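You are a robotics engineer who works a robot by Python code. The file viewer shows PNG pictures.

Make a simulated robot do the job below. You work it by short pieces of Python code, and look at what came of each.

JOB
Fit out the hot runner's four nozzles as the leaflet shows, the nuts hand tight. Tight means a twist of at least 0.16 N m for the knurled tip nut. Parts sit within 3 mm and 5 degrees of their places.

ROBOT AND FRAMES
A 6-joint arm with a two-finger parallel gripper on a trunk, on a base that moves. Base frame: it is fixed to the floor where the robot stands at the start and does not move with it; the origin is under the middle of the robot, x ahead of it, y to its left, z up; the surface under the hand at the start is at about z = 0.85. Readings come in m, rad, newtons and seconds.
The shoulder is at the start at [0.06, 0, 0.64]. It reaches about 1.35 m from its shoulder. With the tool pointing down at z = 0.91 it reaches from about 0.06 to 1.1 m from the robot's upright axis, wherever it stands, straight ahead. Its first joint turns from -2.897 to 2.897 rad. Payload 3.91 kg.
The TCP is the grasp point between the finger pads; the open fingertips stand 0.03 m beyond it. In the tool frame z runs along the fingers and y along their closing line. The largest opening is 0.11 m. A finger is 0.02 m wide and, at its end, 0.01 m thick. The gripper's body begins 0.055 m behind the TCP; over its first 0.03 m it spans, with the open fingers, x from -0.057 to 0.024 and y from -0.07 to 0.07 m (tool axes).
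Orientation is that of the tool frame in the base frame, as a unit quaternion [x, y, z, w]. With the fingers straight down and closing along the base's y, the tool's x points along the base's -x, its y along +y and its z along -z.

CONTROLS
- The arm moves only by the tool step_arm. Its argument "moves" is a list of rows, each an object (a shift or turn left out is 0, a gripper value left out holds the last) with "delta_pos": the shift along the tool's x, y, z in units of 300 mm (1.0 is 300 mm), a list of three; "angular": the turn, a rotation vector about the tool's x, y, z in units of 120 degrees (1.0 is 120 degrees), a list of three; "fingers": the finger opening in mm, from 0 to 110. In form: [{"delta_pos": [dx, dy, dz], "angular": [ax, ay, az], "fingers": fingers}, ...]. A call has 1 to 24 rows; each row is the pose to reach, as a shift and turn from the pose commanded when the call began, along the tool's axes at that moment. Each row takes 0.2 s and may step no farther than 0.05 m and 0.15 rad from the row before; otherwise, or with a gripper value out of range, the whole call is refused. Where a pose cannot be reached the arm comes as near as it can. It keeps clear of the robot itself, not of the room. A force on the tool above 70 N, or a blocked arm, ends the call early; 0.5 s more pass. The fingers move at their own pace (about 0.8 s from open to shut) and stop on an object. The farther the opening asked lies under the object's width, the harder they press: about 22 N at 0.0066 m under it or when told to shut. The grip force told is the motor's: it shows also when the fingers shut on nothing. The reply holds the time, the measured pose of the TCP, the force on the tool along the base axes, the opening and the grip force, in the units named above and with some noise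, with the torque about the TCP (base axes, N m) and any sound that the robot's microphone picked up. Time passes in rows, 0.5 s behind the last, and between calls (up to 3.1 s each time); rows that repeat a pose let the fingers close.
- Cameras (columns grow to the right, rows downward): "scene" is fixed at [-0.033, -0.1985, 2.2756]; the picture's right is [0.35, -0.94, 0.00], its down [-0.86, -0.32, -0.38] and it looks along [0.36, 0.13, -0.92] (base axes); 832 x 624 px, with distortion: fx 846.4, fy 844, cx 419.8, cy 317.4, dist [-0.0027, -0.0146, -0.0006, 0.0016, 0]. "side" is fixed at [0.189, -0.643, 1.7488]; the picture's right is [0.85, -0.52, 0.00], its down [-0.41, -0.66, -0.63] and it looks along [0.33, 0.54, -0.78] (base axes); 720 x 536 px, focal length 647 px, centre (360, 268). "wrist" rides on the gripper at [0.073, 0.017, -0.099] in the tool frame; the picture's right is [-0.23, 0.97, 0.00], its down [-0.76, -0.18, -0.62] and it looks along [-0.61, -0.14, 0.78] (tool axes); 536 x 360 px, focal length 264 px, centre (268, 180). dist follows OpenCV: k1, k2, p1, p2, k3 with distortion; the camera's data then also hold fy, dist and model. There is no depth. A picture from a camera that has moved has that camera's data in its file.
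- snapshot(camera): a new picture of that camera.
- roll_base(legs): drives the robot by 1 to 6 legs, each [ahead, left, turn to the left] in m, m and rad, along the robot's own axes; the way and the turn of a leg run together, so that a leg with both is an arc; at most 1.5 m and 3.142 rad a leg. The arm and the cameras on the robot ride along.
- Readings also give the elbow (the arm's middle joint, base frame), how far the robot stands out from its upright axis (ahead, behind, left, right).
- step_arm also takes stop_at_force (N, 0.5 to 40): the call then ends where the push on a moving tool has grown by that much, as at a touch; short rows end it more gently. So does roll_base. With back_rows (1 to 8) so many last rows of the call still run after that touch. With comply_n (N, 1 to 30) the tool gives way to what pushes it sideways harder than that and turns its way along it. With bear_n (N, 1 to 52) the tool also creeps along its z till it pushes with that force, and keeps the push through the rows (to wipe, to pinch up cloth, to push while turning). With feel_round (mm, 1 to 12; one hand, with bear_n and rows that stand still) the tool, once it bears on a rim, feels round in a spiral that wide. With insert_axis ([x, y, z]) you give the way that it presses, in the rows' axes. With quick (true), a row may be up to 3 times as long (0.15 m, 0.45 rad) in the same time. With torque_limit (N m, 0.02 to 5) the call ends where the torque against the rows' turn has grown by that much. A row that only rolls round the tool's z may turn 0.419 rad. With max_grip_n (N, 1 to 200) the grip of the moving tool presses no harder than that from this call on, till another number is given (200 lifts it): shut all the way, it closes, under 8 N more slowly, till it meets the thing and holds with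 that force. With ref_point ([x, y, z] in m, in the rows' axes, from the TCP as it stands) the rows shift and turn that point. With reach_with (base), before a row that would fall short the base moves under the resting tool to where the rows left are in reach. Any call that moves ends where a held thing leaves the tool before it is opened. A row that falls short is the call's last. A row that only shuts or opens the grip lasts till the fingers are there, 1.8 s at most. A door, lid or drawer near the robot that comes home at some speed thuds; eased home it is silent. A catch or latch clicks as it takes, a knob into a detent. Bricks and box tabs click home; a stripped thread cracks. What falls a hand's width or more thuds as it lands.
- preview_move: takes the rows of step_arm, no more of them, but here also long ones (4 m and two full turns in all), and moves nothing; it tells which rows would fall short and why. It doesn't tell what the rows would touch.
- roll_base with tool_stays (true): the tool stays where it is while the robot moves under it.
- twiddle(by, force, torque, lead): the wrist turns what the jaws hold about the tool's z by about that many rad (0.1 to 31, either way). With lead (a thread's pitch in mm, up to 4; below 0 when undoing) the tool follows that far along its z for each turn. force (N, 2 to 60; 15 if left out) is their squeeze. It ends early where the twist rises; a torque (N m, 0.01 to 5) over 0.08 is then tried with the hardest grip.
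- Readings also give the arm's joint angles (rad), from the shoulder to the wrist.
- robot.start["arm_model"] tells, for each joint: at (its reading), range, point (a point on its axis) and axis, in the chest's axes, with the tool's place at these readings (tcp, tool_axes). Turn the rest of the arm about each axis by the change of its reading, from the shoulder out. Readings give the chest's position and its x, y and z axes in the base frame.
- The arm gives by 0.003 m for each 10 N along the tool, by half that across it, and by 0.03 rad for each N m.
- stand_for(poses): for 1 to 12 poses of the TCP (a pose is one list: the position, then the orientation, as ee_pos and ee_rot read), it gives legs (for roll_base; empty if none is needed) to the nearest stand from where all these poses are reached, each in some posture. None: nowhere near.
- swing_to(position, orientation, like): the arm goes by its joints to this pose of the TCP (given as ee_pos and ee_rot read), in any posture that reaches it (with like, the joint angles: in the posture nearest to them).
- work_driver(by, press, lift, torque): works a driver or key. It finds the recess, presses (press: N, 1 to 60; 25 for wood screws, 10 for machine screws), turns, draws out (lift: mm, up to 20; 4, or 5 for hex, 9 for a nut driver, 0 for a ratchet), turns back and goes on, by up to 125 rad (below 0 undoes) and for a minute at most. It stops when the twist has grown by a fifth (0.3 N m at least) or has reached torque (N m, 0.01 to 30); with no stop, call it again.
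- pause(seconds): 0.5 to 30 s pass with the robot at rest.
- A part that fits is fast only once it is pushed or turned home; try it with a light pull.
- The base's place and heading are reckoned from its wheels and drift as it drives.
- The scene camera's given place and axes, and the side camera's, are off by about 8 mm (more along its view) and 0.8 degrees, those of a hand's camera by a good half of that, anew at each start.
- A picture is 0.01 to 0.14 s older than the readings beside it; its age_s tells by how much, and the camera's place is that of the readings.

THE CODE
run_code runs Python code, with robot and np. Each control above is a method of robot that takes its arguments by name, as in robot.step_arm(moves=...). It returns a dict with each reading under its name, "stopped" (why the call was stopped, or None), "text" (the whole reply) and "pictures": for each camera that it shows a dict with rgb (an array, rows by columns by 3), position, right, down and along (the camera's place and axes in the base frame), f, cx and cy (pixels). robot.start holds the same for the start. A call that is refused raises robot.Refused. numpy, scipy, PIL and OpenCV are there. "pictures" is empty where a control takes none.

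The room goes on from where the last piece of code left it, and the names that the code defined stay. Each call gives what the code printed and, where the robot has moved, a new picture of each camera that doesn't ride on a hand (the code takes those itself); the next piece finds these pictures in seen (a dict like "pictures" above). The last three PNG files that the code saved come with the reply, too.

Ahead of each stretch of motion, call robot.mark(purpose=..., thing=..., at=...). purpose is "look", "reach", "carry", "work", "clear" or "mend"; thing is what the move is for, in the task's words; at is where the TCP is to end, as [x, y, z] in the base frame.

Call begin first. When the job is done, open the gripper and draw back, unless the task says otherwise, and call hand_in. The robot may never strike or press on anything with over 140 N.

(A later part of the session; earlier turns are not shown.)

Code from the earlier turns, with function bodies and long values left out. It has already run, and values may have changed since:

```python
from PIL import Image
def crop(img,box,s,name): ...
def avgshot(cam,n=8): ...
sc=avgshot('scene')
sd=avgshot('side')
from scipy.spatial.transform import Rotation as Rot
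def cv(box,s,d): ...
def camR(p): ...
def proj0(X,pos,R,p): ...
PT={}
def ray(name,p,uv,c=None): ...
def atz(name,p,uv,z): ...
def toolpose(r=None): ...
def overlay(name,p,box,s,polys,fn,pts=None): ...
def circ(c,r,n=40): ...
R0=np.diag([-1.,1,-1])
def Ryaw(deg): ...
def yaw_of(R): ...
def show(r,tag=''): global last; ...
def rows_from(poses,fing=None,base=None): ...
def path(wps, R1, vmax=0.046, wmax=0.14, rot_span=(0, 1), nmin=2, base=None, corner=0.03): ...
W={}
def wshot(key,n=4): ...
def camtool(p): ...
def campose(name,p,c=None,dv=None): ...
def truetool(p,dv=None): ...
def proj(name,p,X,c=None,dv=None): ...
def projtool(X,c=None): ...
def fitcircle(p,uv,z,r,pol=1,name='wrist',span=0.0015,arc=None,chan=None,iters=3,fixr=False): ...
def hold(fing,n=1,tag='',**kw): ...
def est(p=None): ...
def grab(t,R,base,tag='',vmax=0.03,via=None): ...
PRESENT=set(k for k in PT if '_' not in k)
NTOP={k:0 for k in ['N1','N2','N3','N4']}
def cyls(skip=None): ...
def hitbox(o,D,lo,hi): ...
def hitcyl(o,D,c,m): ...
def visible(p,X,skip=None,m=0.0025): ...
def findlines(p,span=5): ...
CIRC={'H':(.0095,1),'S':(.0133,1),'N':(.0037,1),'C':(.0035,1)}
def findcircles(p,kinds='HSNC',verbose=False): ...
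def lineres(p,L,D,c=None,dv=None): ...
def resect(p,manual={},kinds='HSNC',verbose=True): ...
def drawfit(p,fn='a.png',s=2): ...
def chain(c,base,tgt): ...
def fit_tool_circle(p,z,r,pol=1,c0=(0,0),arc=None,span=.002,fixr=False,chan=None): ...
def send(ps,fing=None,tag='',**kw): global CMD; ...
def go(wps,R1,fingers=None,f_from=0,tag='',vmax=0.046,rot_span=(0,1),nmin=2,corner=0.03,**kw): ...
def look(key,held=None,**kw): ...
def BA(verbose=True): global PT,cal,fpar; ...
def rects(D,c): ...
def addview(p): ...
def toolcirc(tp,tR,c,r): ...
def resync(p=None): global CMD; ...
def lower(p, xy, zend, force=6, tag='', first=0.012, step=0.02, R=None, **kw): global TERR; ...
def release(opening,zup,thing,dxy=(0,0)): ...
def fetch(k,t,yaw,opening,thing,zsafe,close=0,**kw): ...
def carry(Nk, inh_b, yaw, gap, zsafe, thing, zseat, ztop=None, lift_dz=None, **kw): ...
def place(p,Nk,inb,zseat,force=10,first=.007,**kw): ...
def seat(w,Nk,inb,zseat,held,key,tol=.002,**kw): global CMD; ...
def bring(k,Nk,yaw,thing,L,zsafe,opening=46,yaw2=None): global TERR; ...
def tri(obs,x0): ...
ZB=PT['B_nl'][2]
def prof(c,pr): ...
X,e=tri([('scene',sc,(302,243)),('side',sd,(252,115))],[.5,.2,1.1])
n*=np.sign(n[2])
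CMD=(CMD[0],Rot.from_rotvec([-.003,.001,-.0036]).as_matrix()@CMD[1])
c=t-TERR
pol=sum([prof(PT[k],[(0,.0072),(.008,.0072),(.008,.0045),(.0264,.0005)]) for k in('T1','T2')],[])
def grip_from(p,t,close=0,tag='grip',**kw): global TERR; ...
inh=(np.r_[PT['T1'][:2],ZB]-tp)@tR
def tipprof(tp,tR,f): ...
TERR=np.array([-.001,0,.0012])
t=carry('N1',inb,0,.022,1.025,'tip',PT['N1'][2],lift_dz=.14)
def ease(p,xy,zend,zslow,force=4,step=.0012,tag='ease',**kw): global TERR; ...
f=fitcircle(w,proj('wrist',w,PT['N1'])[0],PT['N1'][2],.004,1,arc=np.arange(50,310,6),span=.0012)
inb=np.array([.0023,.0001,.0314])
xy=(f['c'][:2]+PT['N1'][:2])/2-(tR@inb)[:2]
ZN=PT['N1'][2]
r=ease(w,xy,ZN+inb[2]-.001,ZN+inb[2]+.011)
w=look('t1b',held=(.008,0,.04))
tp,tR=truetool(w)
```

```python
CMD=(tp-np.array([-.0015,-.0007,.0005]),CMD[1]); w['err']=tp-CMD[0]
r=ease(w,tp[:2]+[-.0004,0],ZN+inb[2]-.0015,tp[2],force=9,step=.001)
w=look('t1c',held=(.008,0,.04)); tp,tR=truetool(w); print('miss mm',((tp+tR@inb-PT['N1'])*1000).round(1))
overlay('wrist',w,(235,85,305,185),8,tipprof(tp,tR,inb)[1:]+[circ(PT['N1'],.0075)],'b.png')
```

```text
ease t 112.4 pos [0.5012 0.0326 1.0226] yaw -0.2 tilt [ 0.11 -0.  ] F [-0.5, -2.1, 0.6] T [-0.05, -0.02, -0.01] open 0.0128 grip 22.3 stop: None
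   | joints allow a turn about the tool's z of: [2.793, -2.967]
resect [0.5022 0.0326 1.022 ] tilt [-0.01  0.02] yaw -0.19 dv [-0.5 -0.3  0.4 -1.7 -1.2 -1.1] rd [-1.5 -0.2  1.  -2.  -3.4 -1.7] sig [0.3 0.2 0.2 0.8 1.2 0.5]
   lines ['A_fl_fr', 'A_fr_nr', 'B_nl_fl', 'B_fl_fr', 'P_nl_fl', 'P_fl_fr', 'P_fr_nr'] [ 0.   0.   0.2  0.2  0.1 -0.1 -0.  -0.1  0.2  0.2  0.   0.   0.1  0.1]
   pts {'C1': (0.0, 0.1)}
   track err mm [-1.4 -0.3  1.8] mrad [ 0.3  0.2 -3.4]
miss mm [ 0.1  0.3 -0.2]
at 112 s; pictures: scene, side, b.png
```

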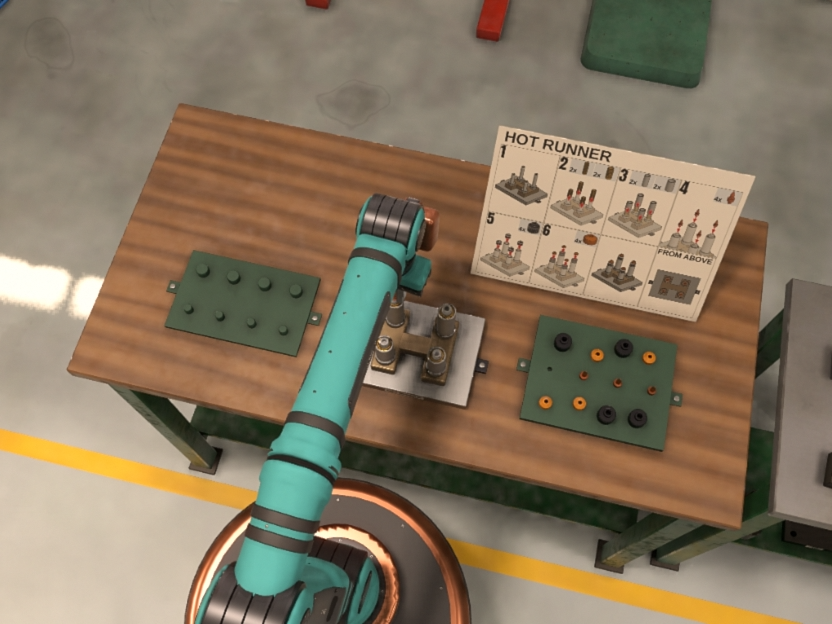

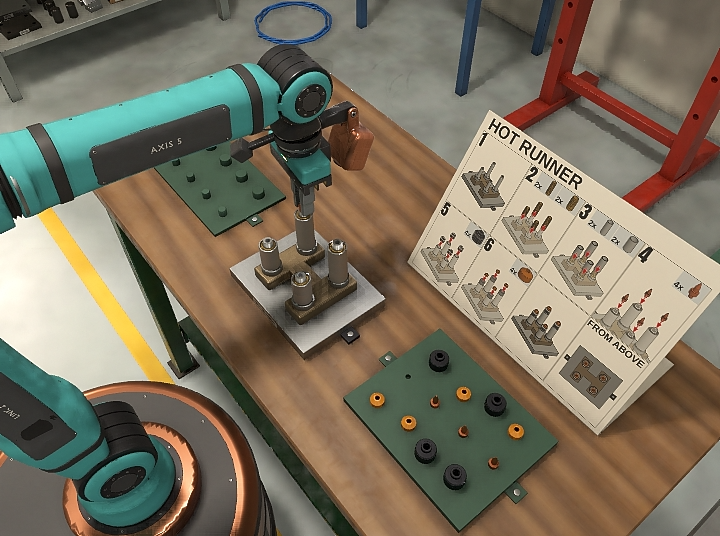

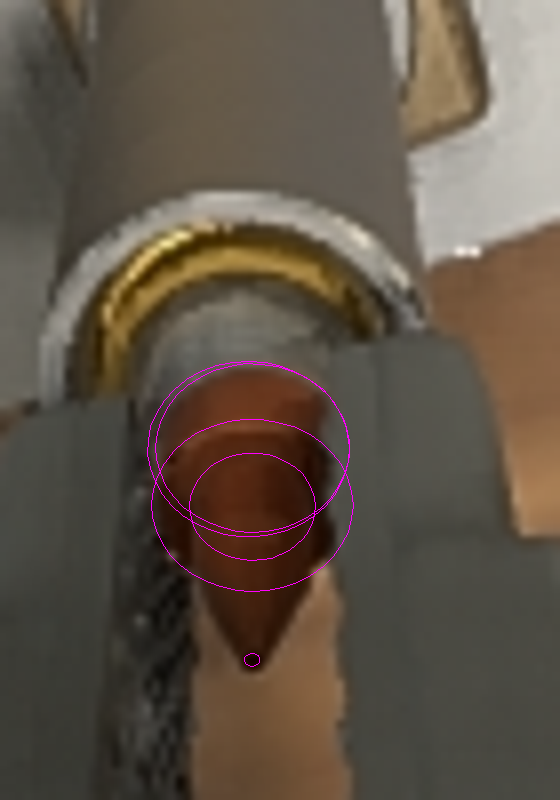

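```python
addview(w); NTOP['N1']=.026
MERR=np.array([-.0014,-.0004,.001])
def approach(k,t,opening,thing,zsafe,yaw=0,dz=.035):
    global TERR
    robot.mark(purpose='reach',thing=thing,at=[float(v) for v in t]); c=np.array(t)-MERR
    mid=np.r_[CMD[0][:2]+(c[:2]-CMD[0][:2])*.45,max(zsafe,CMD[0][2]-.005)]
    r=go([mid,np.r_[c[:2],c[2]+dz+.05],c+[0,0,dz]],Ryaw(yaw),fingers=opening,f_from=2,corner=.05,rot_span=(0,.85),tag='approach')
    p=look(k+'p',verbose=False); addview(p); return p
def grip_from(p,t,close=0,tag='grip',shr=.5,**kw):
    global TERR
    e=truetool(p)[0]-CMD[0]; TERR=e+(MERR-e)*np.array([shr,shr,.2]); c=np.array(t)-TERR
    ps=path([np.r_[c[:2],c[2]+.6*(CMD[0][2]-c[2])],c],CMD[1],base=CMD,vmax=.016,corner=.008); ps.append(ps[-1])
    return send(ps,[None]*(len(ps)-1)+[close],tag,**kw)
def bringtip(k,Nk,zsafe):
    global TERR
    t=np.r_[PT[k][:2],ZB+.0313]; w=approach(k,t,30,'tip',1.05)
    r=grip_from(w,t+[0,-.0002,0])
    PRESENT.discard(k); w=look(k+'g',held=(.008,0,.04),verbose=False); tp,tR=truetool(w); inh=(np.r_[PT[k][:2],ZB]-tp)@tR; print('collar foot in hand',inh); addview(w)
    assert .0115<r['opening']<.017
    inb=np.array([inh[0],.0002,inh[2]]); TERR=MERR.copy()
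    carry(Nk,inb,0,.014,zsafe,'tip',PT[Nk][2],lift_dz=.13)
    w=look(k+'a',held=(.008,0,.04)); addview(w); tp,tR=truetool(w)
    overlay('wrist',w,(235,80,305,185),8,tipprof(tp,tR,inb)[1:]+[circ(PT[Nk],.0042),circ(PT[Nk],.0075)],'b.png')
    print('miss mm',((tp+tR@inb-PT[Nk])*1000).round(1)); return w,inb
r=release(30,1.06,'tip')
w=look('t1d',verbose=False); tp,tR=truetool(w)
overlay('wrist',w,(225,50,315,165),7,[circ(PT['N1']+[0,0,h],r_) for h,r_ in[(0,.0072),(.008,.0072),(.008,.0045),(.0264,.0005)]],'a.png')
w,inb=bringtip('T2','N2',1.02)
```

```text
release t 113.8 pos [0.5022 0.0331 1.0618] yaw -0.2 tilt [ 0.11 -0.  ] F [0.4, -0.3, 0.8] T [-0.01, -0.01, 0.0] open 0.03 grip 0.1 stop: None
   | joints allow a turn about the tool's z of: [2.793, -2.967]
   track err mm [-1.6  0.1  0.3] mrad [ 0.  -1.  -3.8]
approach t 117.1 pos [ 0.5295 -0.3129  0.9256] yaw -0.2 tilt [0.   0.11] F [-0.1, 0.2, 1.2] T [0.0, -0.02, 0.01] open 0.03 grip 0.1 stop: None
   | joints allow a turn about the tool's z of: [3.491, -2.269]
   track err mm [-0.4 -1.3 -1.3] mrad [ 2.2  0.2 -4.5]
grip t 118.8 pos [ 0.5287 -0.312   0.8936] yaw -0.2 tilt [0.   0.11] F [-0.6, -2.8, 0.8] T [-0.11, 0.0, -0.01] open 0.013 grip 21.6 stop: None
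   | joints allow a turn about the tool's z of: [3.491, -2.269]
   track err mm [-1.4  0.2 -0.2] mrad [ 1.9  1.6 -3.2]
collar foot in hand [-0.0005 -0.0009  0.032 ]
carry t 122.1 pos [ 0.5112 -0.0543  1.0381] yaw -0.2 tilt [0.   0.11] F [0.2, 0.2, -0.2] T [-0.01, 0.01, 0.0] open 0.013 grip 21.8 stop: None
   | joints allow a turn about the tool's z of: [3.142, -2.793]
resect [ 0.5111 -0.0553  1.0379] tilt [-0.11  0.17] yaw -0.21 dv [-0.4 -0.5  1.  -1.6 -0.3 -0.6] rd [-0.2  0.5  1.2 -2.5 -2.1 -1. ] sig [0.2 0.2 0.2 0.7 1.1 0.6]
   lines ['B_nl_fl', 'B_fl_fr', 'B_fr_nr', 'B_nr_nl', 'P_nl_fl', 'P_fl_fr', 'P_fr_nr'] [-0.1 -0.1 -0.1 -0.  -0.  -0.   0.   0.1 -0.  -0.  -0.   0.1 -0.1  0.1]
   pts {'C1': (-0.1, -0.1), 'C2': (-0.0, 0.1), 'C3': (-0.0, 0.1), 'C4': (0.1, 0.0)}
   track err mm [-0.9  1.3  2.1] mrad [ 3.   1.9 -3.7]
miss mm [ 0.5  1.8 15.1]
at 122 s; pictures: scene, side, a.png, b.png
```

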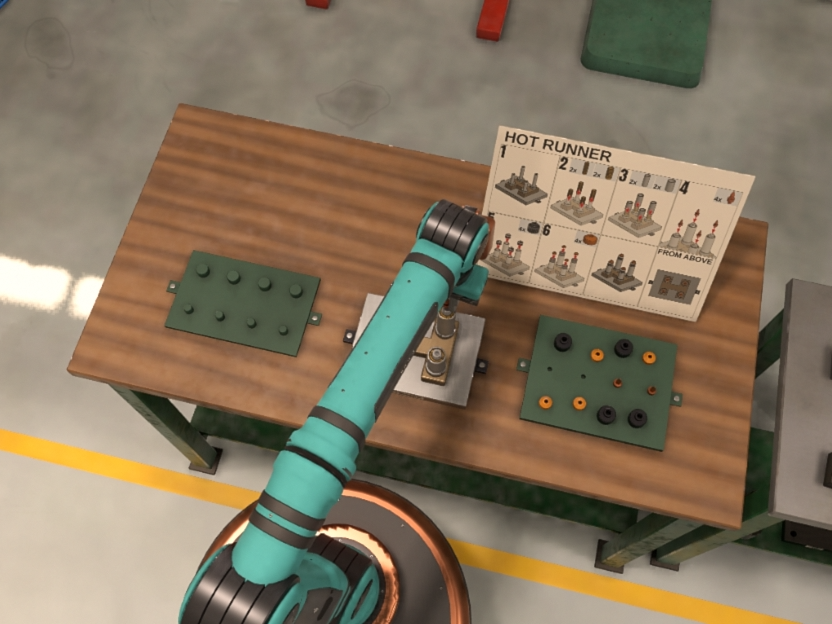

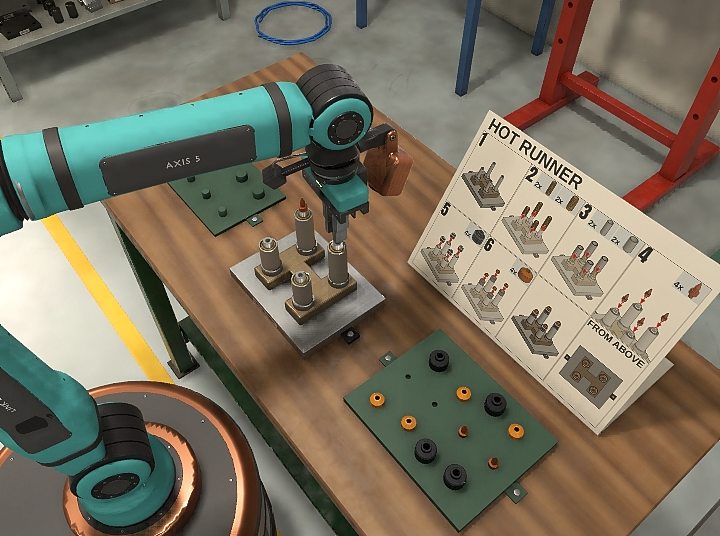

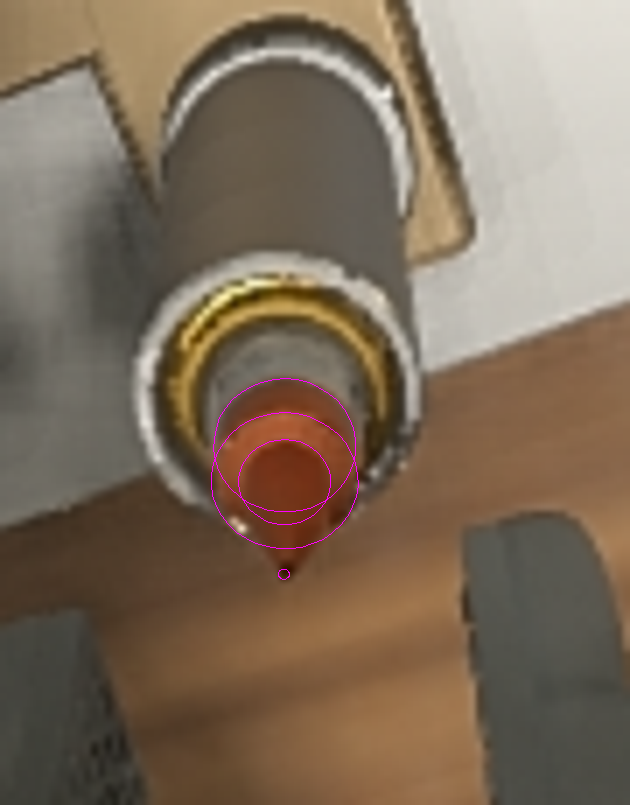

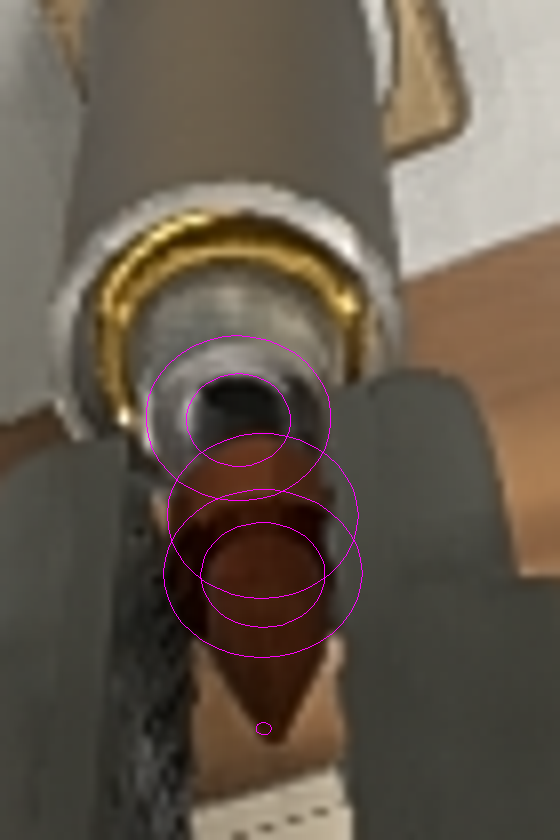

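```python
def puttip(w,Nk,inb,key,shr=.25):
    global CMD
    tp,tR=truetool(w); e=tp-CMD[0]; ZN=PT[Nk][2]
    xy=PT[Nk][:2]-(tR@inb)[:2]-shr*(MERR-e)[:2]
    r=ease(w,xy,ZN+inb[2]-.0012,ZN+inb[2]+.0085,force=9,step=.0012)
    p=look(key,held=(.008,0,.04),verbose=False); tp,tR=truetool(p); m=tp+tR@inb-PT[Nk]; print('miss mm',(m*1000).round(1))
    if r['stopped']: CMD=(tp-TERR,CMD[1])
    overlay('wrist',p,(235,85,305,185),6,tipprof(tp,tR,inb)[1:]+[circ(PT[Nk],.0075)],'a.png')
    assert abs(m[2])<.0013,'not seated'
    addview(p); NTOP[Nk]=.026; return p
inb[1]=0.0
w=puttip(w,'N2',inb,'t2b')
r=release(30,1.06,'tip')
w,inb=bringtip('T3','N3',1.015)
```

```text
ease t 124.5 pos [ 0.5105 -0.0569  1.023 ] yaw -0.2 tilt [0.12 0.23] F [1.3, 2.1, 3.7] T [0.07, -0.08, 0.0] open 0.013 grip 21.7 stop: None
   | joints allow a turn about the tool's z of: [3.142, -2.793]
   track err mm [-1.1  0.5  3.3] mrad [ 4.7  0.5 -4. ]
miss mm [-0.  -0.3 -0. ]
release t 126.3 pos [ 0.5113 -0.059   1.0608] yaw -0.2 tilt [0.   0.23] F [0.2, -0.4, 0.2] T [-0.02, -0.02, -0.06] open 0.03 grip 0.0 stop: None
   | joints allow a turn about the tool's z of: [3.142, -2.793]
approach t 129.4 pos [ 0.5359 -0.3685  0.9276] yaw -0.2 tilt [0.12 0.23] F [0.8, 1.0, 0.6] T [0.02, 0.0, 0.03] open 0.03 grip 0.0 stop: None
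   | joints allow a turn about the tool's z of: [3.665, -2.269]
   track err mm [-1.3  1.2  0.7] mrad [ 3.  -0.4 -3.6]
grip t 131.1 pos [ 0.5374 -0.372   0.8928] yaw -0.2 tilt [0.   0.23] F [-0.4, 1.3, -0.7] T [0.03, 0.03, 0.02] open 0.0129 grip 21.3 stop: None
   | joints allow a turn about the tool's z of: [3.665, -2.269]
   track err mm [-0.8  0.1  0.5] mrad [ 4.1  2.5 -4.3]
collar foot in hand [0.0005 0.0004 0.031 ]
carry t 135.0 pos [0.431  0.0246 1.0114] yaw -0.2 tilt [0.   0.23] F [-0.8, -0.3, 0.0] T [0.03, -0.01, 0.02] open 0.0129 grip 21.8 stop: None
   | joints allow a turn about the tool's z of: [2.793, -2.967]
resect [0.4307 0.0238 1.0109] tilt [-0.11  0.15] yaw -0.22 dv [ 0.3 -0.4 -0.8 -1.6 -0.1  0.4] rd [ 0.6  0.4 -0.3 -0.2 -2.1  0.2] sig [0.2 0.2 0.1 0.6 0.9 0.5]
   lines ['A_fl_fr', 'A_fr_nr', 'B_nl_fl', 'B_fl_fr', 'P_nl_fl', 'P_fl_fr', 'P_fr_nr', 'P_nr_nl'] [ 0.   0.1  0.   0.1  0.   0.   0.1  0.   0.1 -0.3 -0.1 -0.4 -0.1  0.1  0.   0.1]
   pts {'C1': (-0.1, -0.0), 'C3': (0.0, 0.1), 'N4': (0.1, 0.1)}
   track err mm [0.4 0.3 0.7] mrad [ 2.6  2.  -3.8]
miss mm [ 1.8  0.8 13.7]
at 135 s; pictures: scene, side, a.png, b.png
```

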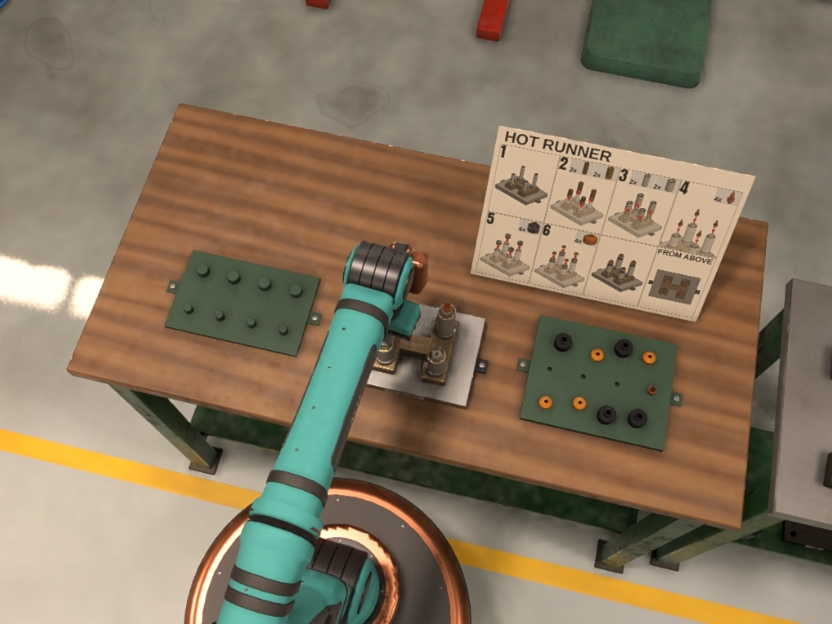

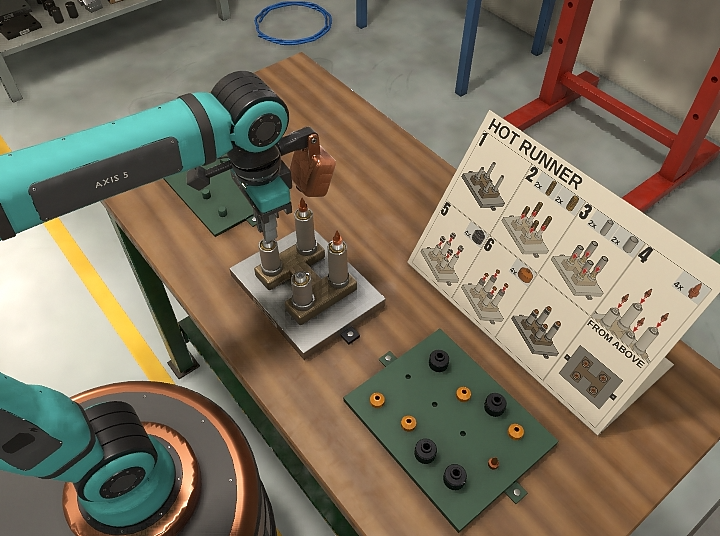

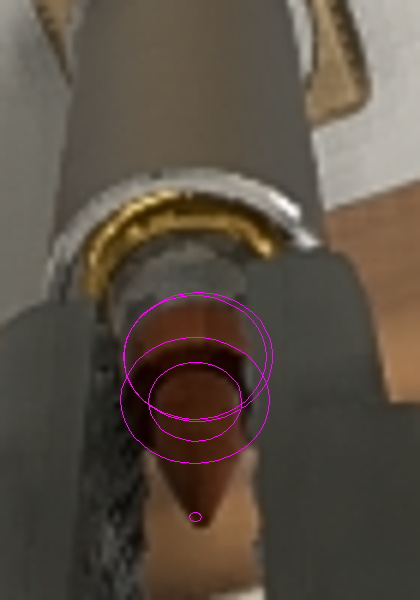

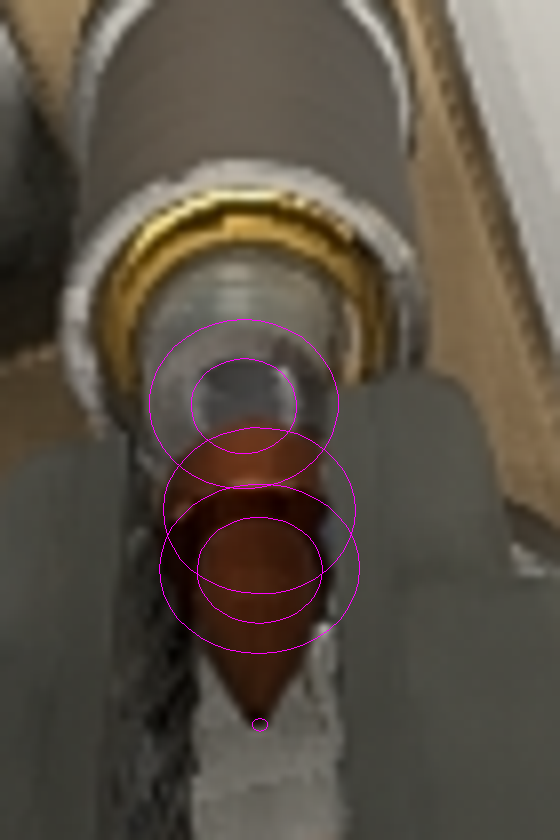

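```python
def side_by_side(items,fn):
    ims=[]
    for a in items:
        overlay(*a,'tmp.jpg'); ims.append(Image.open('tmp.jpg').copy())
    o=Image.new('RGB',(sum(i.width for i in ims),max(i.height for i in ims))); x=0
    for i in ims: o.paste(i,(x,0)); x+=i.width
    o.save(fn)
def boxat(p,X,h=22,name='wrist'):
    q=proj(name,p,np.array(X))[0]; return tuple(int(v) for v in(q[0]-h,q[1]-h,q[0]+h,q[1]+h))
TP=[(0,.0072),(.008,.0072),(.008,.0045),(.0264,.0005)]
side_by_side([('wrist',W[v],boxat(W[v],np.r_[PT[k][:2],ZB+.01]),9,prof(PT[k],TP)) for v,k in(('T2p','T2'),('T3p','T3'),('T3p','T4'),('t1p','T4'))],'a.png')
```

```text
at 135 s; pictures: a.png
```

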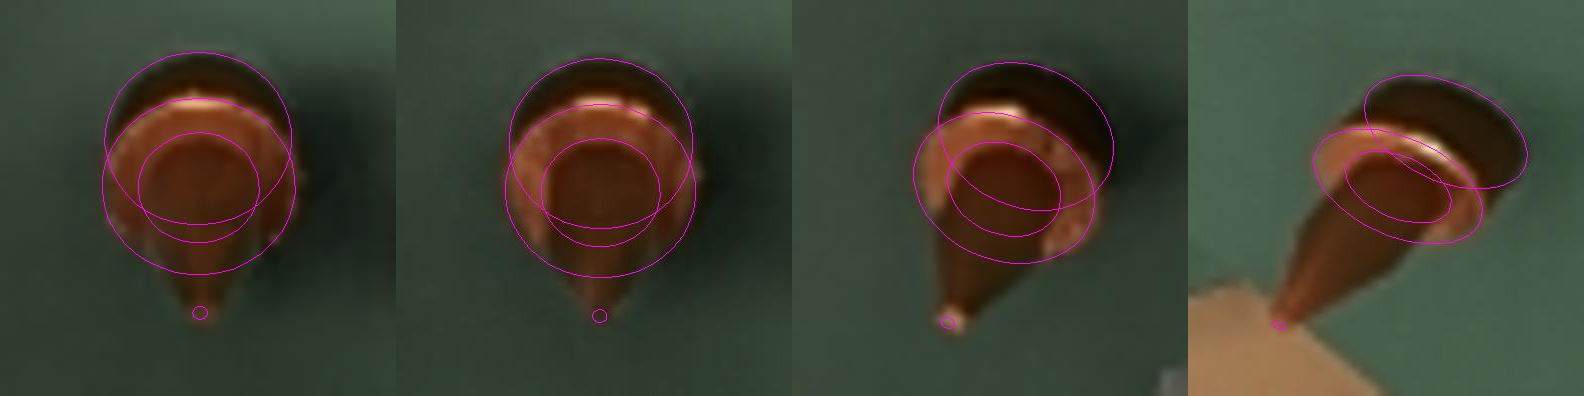

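```python
inb[0]=.0010; inb[1]=.0001; PT['T4'][0]-=.0004
w=puttip(w,'N3',inb,'t3b',shr=.3)
r=release(30,1.04,'tip')
w,inb=bringtip('T4','N4',1.005)
```

```text
ease t 137.7 pos [0.4291 0.0238 0.9971] yaw -0.2 tilt [ 0.11 -0.  ] F [1.0, -1.9, 2.0] T [-0.07, -0.04, 0.01] open 0.0128 grip 21.9 stop: None
   | joints allow a turn about the tool's z of: [2.793, -2.967]
   track err mm [-0.4  0.3  1.5] mrad [ 0.4  0.8 -4. ]
miss mm [-0.3  0.2 -0.5]
release t 139.2 pos [0.4268 0.0231 1.0417] yaw -0.2 tilt [ 0.11 -0.  ] F [1.2, -0.3, -0.4] T [0.02, -0.01, -0.01] open 0.03 grip 0.0 stop: None
   | joints allow a turn about the tool's z of: [2.793, -2.967]
approach t 142.4 pos [ 0.543  -0.4315  0.9271] yaw -0.2 tilt [0.11 0.11] F [-0.1, 0.7, -0.4] T [-0.01, 0.01, 0.01] open 0.03 grip 0.0 stop: None
   | joints allow a turn about the tool's z of: [3.665, -2.269]
   track err mm [-2.5 -0.2 -0.3] mrad [ 1.2  0.4 -4.1]
grip t 144.7 pos [ 0.5432 -0.4314  0.8923] yaw -0.2 tilt [0.   0.23] F [-0.1, -0.6, -0.1] T [-0.01, -0.01, 0.03] open 0.013 grip 21.6 stop: None
   | joints allow a turn about the tool's z of: [3.665, -2.269]
   track err mm [-2.5  0.1 -0.2] mrad [ 4.1  2.7 -3.6]
collar foot in hand [-0.0007 -0.0003  0.0311]
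carry t 148.5 pos [ 0.4383 -0.0666  1.0116] yaw -0.0 tilt [0.23 0.23] F [-0.5, -1.1, 0.0] T [0.03, 0.01, -0.01] open 0.013 grip 21.6 stop: None
   | joints allow a turn about the tool's z of: [3.142, -2.793]
resect [ 0.4385 -0.0669  1.0115] tilt [0.07 0.23] yaw -0.13 dv [ 0.2  0.4  0.2  0.5 -1.6  0.7] rd [-0.   0.7  0.4  0.4 -4.3  3. ] sig [0.2 0.2 0.2 0.7 1.2 0.6]
   lines ['B_nl_fl', 'B_fl_fr', 'B_fr_nr', 'P_nl_fl', 'P_fr_nr', 'P_nr_nl'] [-0.  -0.1  0.1  0.  -0.1 -0.1  0.1 -0.2 -0.1 -0.  -0.  -0. ]
   pts {'C1': (-0.2, -0.0), 'C2': (0.0, 0.1), 'C3': (-0.1, -0.0), 'C4': (-0.1, -0.0)}
   track err mm [-1.9 -1.1  1.3] mrad [ 4.1 -1.3 -2.4]
miss mm [-0.5 -0.6 14.3]
at 149 s; pictures: scene, side, a.png, b.png
```

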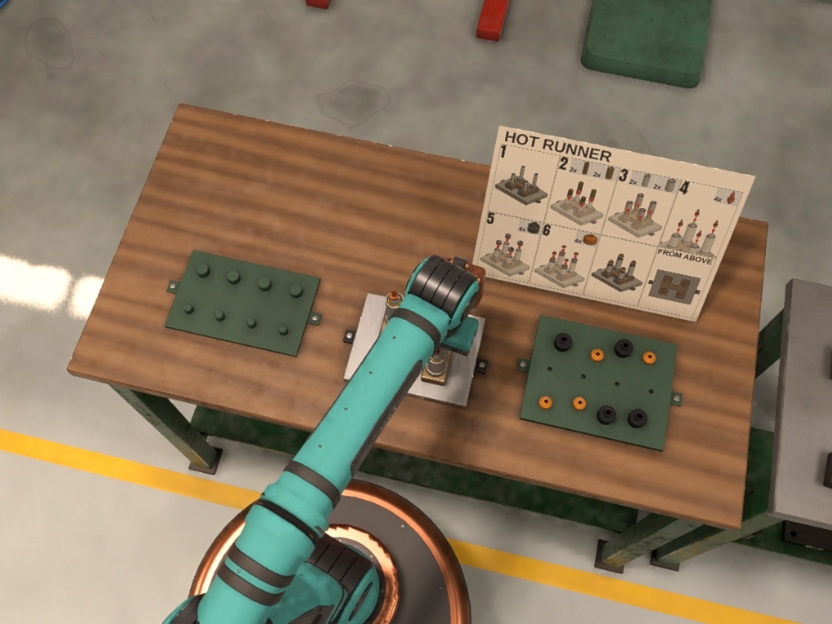

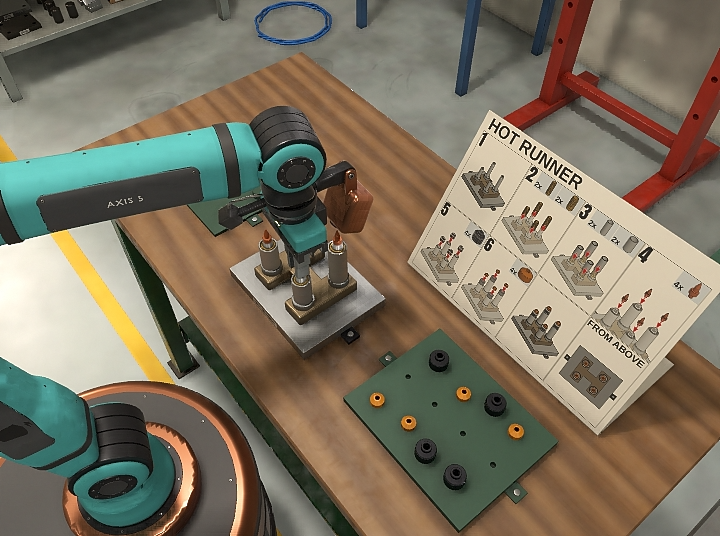

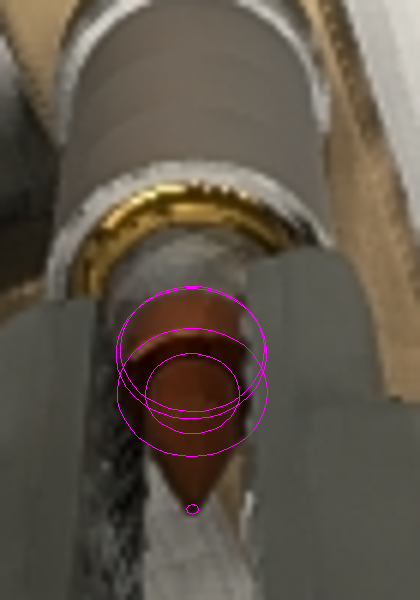

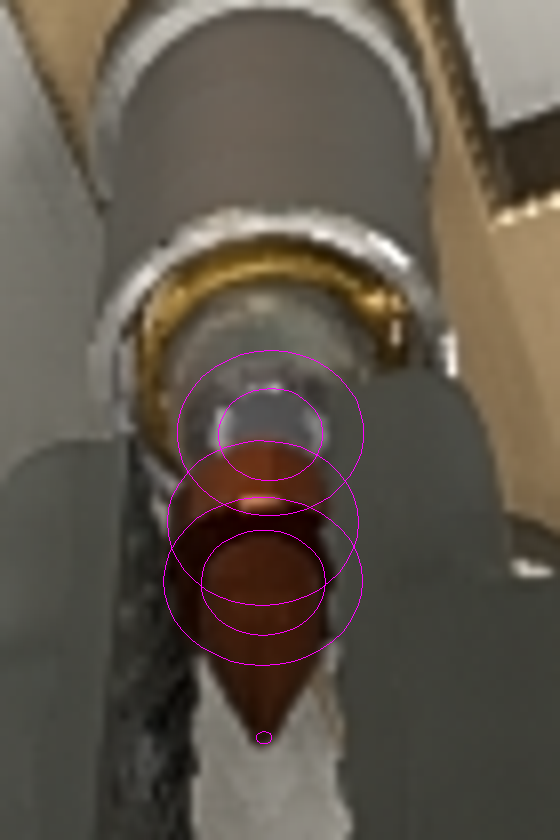

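```python
inb[0]+=.0002; inb[1]=.0001
w=puttip(w,'N4',inb,'t4b',shr=.3)
r=release(30,1.04,'tip')
w=look('t4d',verbose=False); addview(w)
side_by_side([('wrist',w,boxat(w,PT[k]+[0,0,.005],32),5,[circ(PT[k]+[0,0,h],r_) for h,r_ in TP]) for k in('N4','N3','N2')],'a.png')
t=np.r_[PT['K1'][:2],ZB+.035]
w=approach('K1',t,48,'tip nut',1.03)
NP=[(0,.015),(.020,.015),(.027,.007),(.027,.0047)]
side_by_side([('wrist',W[v],boxat(W[v],np.r_[PT[k][:2],ZB+.014],36),7,prof(PT[k],NP)) for v,k in(('K1p','K1'),('T3p','K3'),('T4p','K4'))],'b.png')
side_by_side([('wrist',W[v],boxat(W[v],np.r_[PT[k][:2],ZB+.014],30),8,prof(PT[k],NP)) for v,k in(('T3p','K2'),('K1p','K2'),('t1p','K3'))],'c.png')
```

```text
ease t 151.0 pos [ 0.4391 -0.0658  0.998 ] yaw 0.0 tilt [0.11 0.  ] F [-2.5, -2.4, 4.6] T [-0.09, 0.05, -0.01] open 0.0132 grip 22.1 stop: None
   | joints allow a turn about the tool's z of: [3.142, -2.793]
   track err mm [-1.5 -0.8  2.4] mrad [ 1.2 -0.2 -2.3]
miss mm [ 0.2  0.  -0.1]
release t 153.3 pos [ 0.4398 -0.0632  1.0406] yaw 0.0 tilt [0.11 0.  ] F [-0.5, 0.8, 0.1] T [0.02, -0.02, 0.01] open 0.0299 grip 0.0 stop: None
   | joints allow a turn about the tool's z of: [3.142, -2.793]
   track err mm [-0.7  1.1 -0.8] mrad [ 1.9 -0.3 -2.2]
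approach t 156.0 pos [ 0.5753 -0.26    0.9291] yaw 0.0 tilt [0.   0.11] F [-0.4, 0.2, -0.2] T [0.0, -0.02, -0.02] open 0.0479 grip 0.0 stop: None
   | joints allow a turn about the tool's z of: [3.491, -2.443]
   track err mm [ 0.8 -2.3 -1.3] mrad [ 4.7  0.4 -2.2]
at 156 s; pictures: scene, side, a.png, b.png, c.png
```

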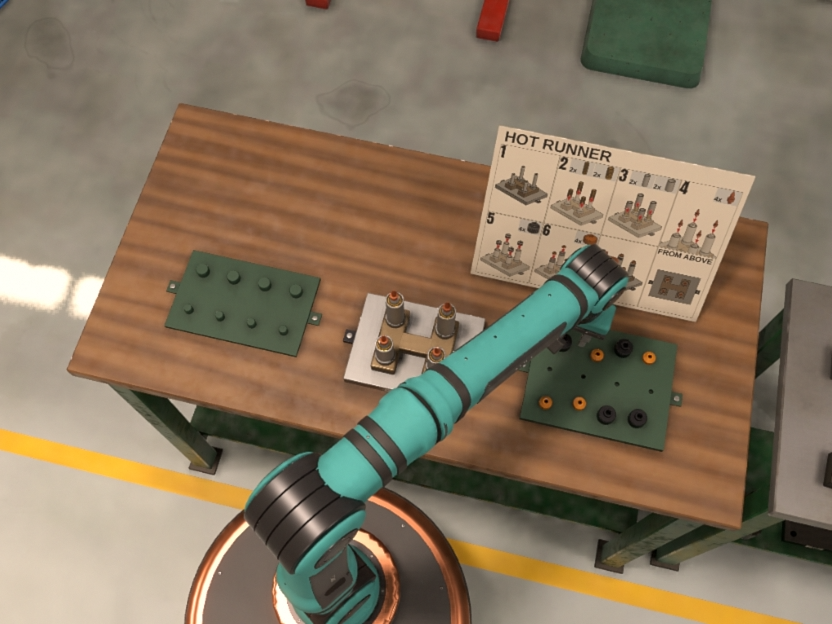

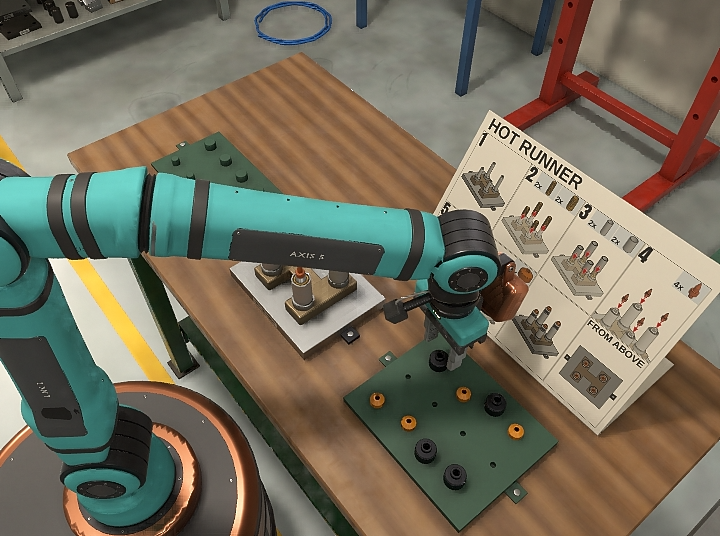

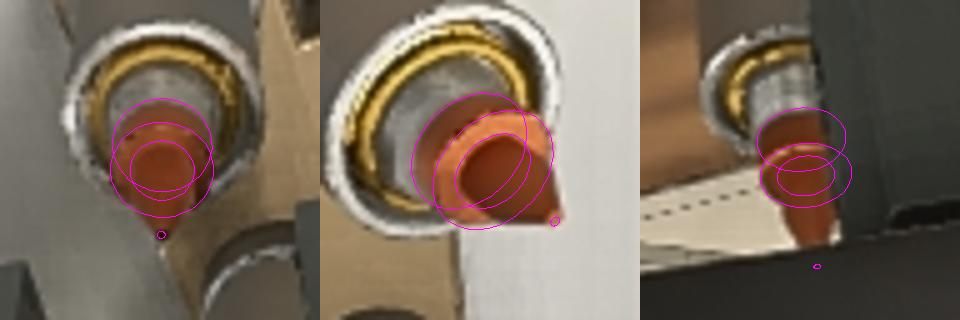

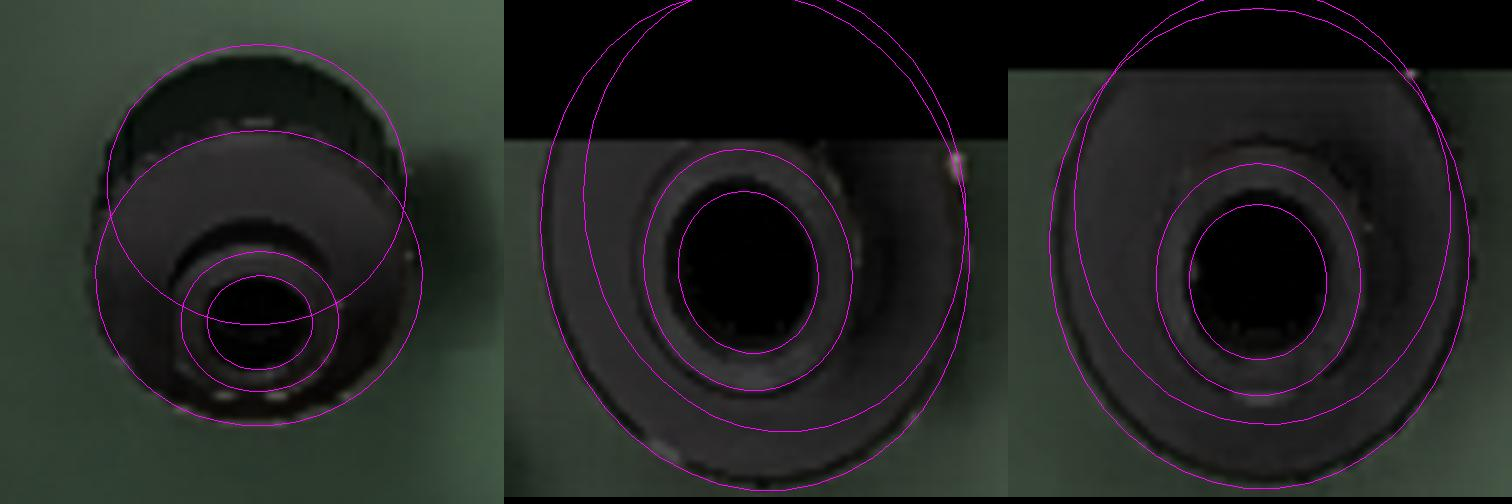

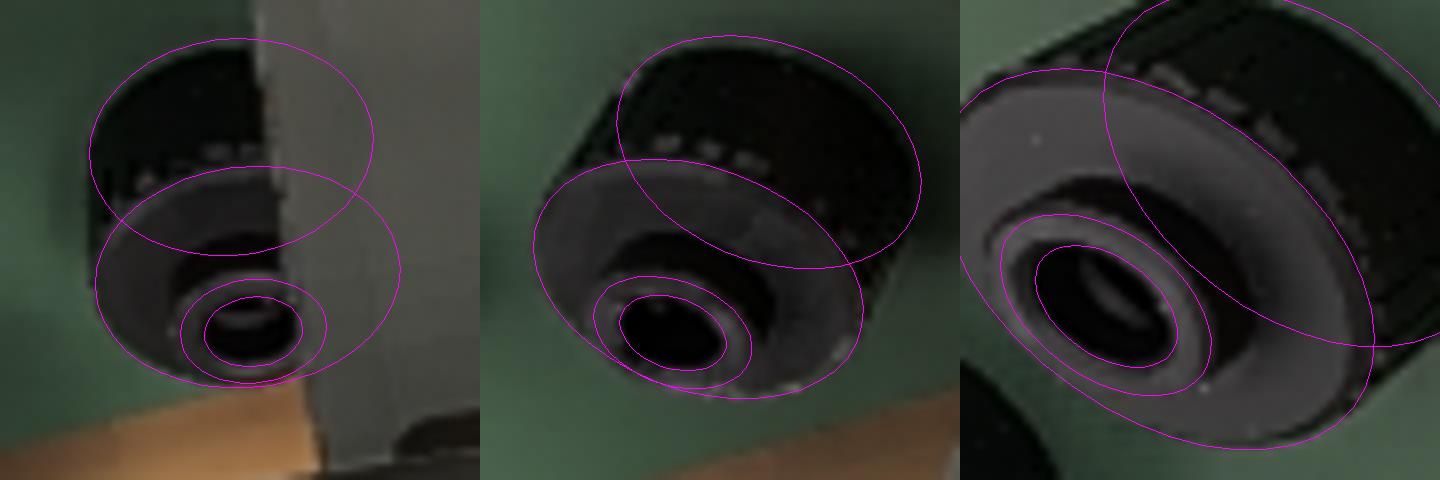

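```python
CIRC['K']=(.0051,1)
for v in ['t1p','t1g','T2p','T2g','T3p','T3g','T4p','T4g','K1p']:
    o=findcircles(W[v],'K',verbose=False); W[v]['o'].update(o)
    print(v,{k:tuple(float(a) for a in ((atz('wrist',W[v],uv,PT[k][2])-PT[k])[:2]*1000).round(1)) for k,uv in o.items()})
BA(2); ZB=PT['B_nl'][2]; print(ZB)
side_by_side([('wrist',W[v],boxat(W[v],np.r_[PT[k][:2],ZB+.014],36),7,prof(PT[k],[(0,.014),(.018,.015),(.0265,.0075),(.0265,.005)])) for v,k in(('K1p','K1'),('T3p','K3'),('K1p','K2'))],'b.png')
print(truetool(w)[0]-CMD[0])
```

```text
t1p {'K1': (0.4, -0.7), 'K3': (0.1, -1.8)}
t1g {}
T2p {'K1': (0.5, -0.5), 'K3': (-0.1, -1.1), 'K4': (-0.3, -0.5)}
T2g {'K3': (-0.3, -1.0), 'K4': (0.0, -0.6)}
T3p {'K1': (0.5, -0.2), 'K3': (-0.4, -0.6), 'K4': (0.0, -0.6)}
T3g {'K3': (-0.5, -0.2), 'K4': (0.1, -0.7)}
T4p {'K2': (0.5, 0.2), 'K4': (-0.4, -0.0)}
T4g {'K4': (-0.2, -0.1)}
K1p {'K1': (0.3, -0.6)}
wrist cal [ 0.0002 -0.0024 -0.0102 -0.0049  0.0013  0.0029] sig [0.0001 0.0005 0.0008 0.0005 0.0005 0.0005] fpar [0.0007 0.0097 0.03  ] rms per view [0.3, 0.8, 0.6, 0.9, 0.6, 0.7, 0.6, 0.4, 0.6, 0.4, 0.8, 0.4, 0.4, 0.6, 0.8, 0.7, 0.6, 0.8, 0.4, 0.5, 0.6, 0.4, 0.4, 1.0, 0.6, 0.3, 1.0, 0.7, 0.4, 0.6, 0.6, 0.8, 0.6, 0.5, 0.6, 0.6, 0.6, 0.4, 0.4, 0.6, 0.8, 0.5, 0.6, 0.6, 0.5, 0.5, 0.5, 0.6, 0.5]
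{'C1': (572.6, -323.0, 874.8), 'C2': (600.5, -410.5, 874.8), 'C3': (456.4, -263.7, 874.8), 'C4': (475.5, -319.0, 874.8), 'K1': (572.7, -258.6, 888.0), 'K2': (600.1, -362.8, 888.0), 'K3': (470.4, -368.2, 888.1), 'K4': (483.5, -419.7, 888.0), 'N1': (499.8, 32.5, 991.0), 'N2': (511.2, -56.7, 991.0), 'N3': (428.4, 23.4, 966.3), 'N4': (439.8, -65.9, 966.2)}
0.8611659447264398
[ 0.001  -0.0019 -0.001 ]
at 156 s; pictures: b.png
```

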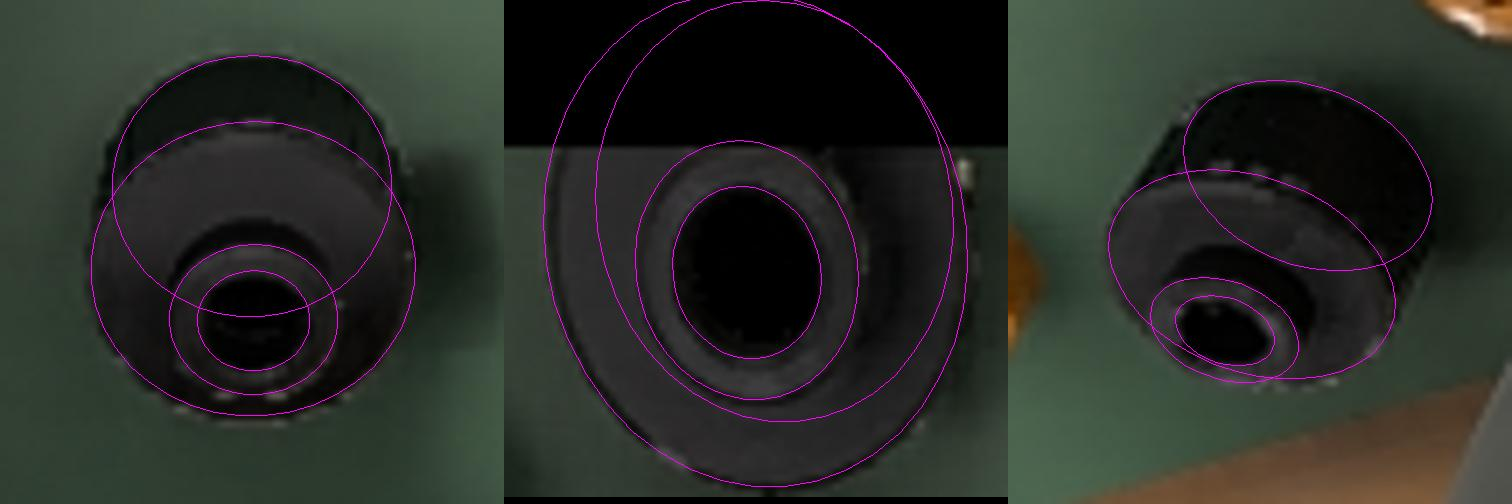

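```python
MERR=np.array([-.0011,-.0002,.0005])
NP=[(0,.014),(.018,.015),(.0268,.0075),(.0268,.005)]
def nutprof(tp,tR,f): return [toolcirc(tp,tR,f-[0,0,h],r) for h,r in NP]
def bringnut(w,k,Nk,zsafe,yaw=0):
    global TERR
    t=np.r_[PT[k][:2],ZB+.035]
    r=grip_from(w,t+[0,-.0002,0])
    PRESENT.discard(k); w=look(k+'g',held=(.016,0,.036),verbose=False); tp,tR=truetool(w); inh=(np.r_[PT[k][:2],ZB]-tp)@tR; print('nut foot in hand',inh)
    assert .027<r['opening']<.033
    inb=np.array([inh[0],.0002,inh[2]]); TERR=MERR.copy()
    carry(Nk,inb,yaw,.032,zsafe,'tip nut',PT[Nk][2],lift_dz=.14)
    w=look(k+'a',held=(.016,0,.036)); tp,tR=truetool(w)
    print('bore in hand',fit_tool_circle(w,inb[2]-.0268,.0051,c0=inb[:2],span=.0015))
    overlay('wrist',w,(225,60,315,190),7,nutprof(tp,tR,inb)+[circ(PT[Nk]+[0,0,h],r_) for h,r_ in TP],'b.png')
    print('miss mm',((tp+tR@inb-PT[Nk])*1000).round(1)); return w,inb
w,inb=bringnut(w,'K1','N1',1.035)
```

```text
grip t 158.1 pos [ 0.5711 -0.2571  0.8986] yaw -0.0 tilt [0.11 0.23] F [0.8, 0.4, 1.2] T [-0.01, -0.03, 0.0] open 0.0293 grip 21.2 stop: None
   | joints allow a turn about the tool's z of: [3.491, -2.443]
   track err mm [-0.9  0.4  0.7] mrad [ 5.8  1.5 -1. ]
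nut foot in hand [-0.0009 -0.0015  0.0364]
carry t 161.9 pos [0.499  0.032  1.0604] yaw -0.1 tilt [0.   0.11] F [-0.4, -0.7, -0.5] T [0.01, 0.02, 0.03] open 0.0293 grip 21.6 stop: None
   | joints allow a turn about the tool's z of: [2.793, -2.967]
resect [0.4996 0.0312 1.0596] tilt [-0.12  0.2 ] yaw -0.17 dv [-0.2  0.2  0.1 -0.9 -0.5  1.2] rd [-0.8  1.   0.9 -2.4 -2.6  2.3] sig [0.3 0.3 0.2 0.9 1.1 0.6]
   lines ['A_fl_fr', 'A_fr_nr', 'B_nl_fl', 'B_fl_fr', 'P_nl_fl', 'P_fl_fr', 'P_fr_nr'] [-0.1 -0.1  0.   0.2  0.1  0.1 -0.  -0.1  0.1  0.2  0.2  0.   0.1  0.2]
   pts {'C1': (0.2, -0.0)}
   track err mm [-0.4 -1.3  0.7] mrad [ 3.6  2.  -3.1]
bore in hand (array([-0.0011,  0.0005,  0.0096]), np.float64(0.004685114335526278), np.float64(0.00023500595632447744), 52)
miss mm [ 0.6 -0.9 32.2]
at 162 s; pictures: scene, side, b.png
```

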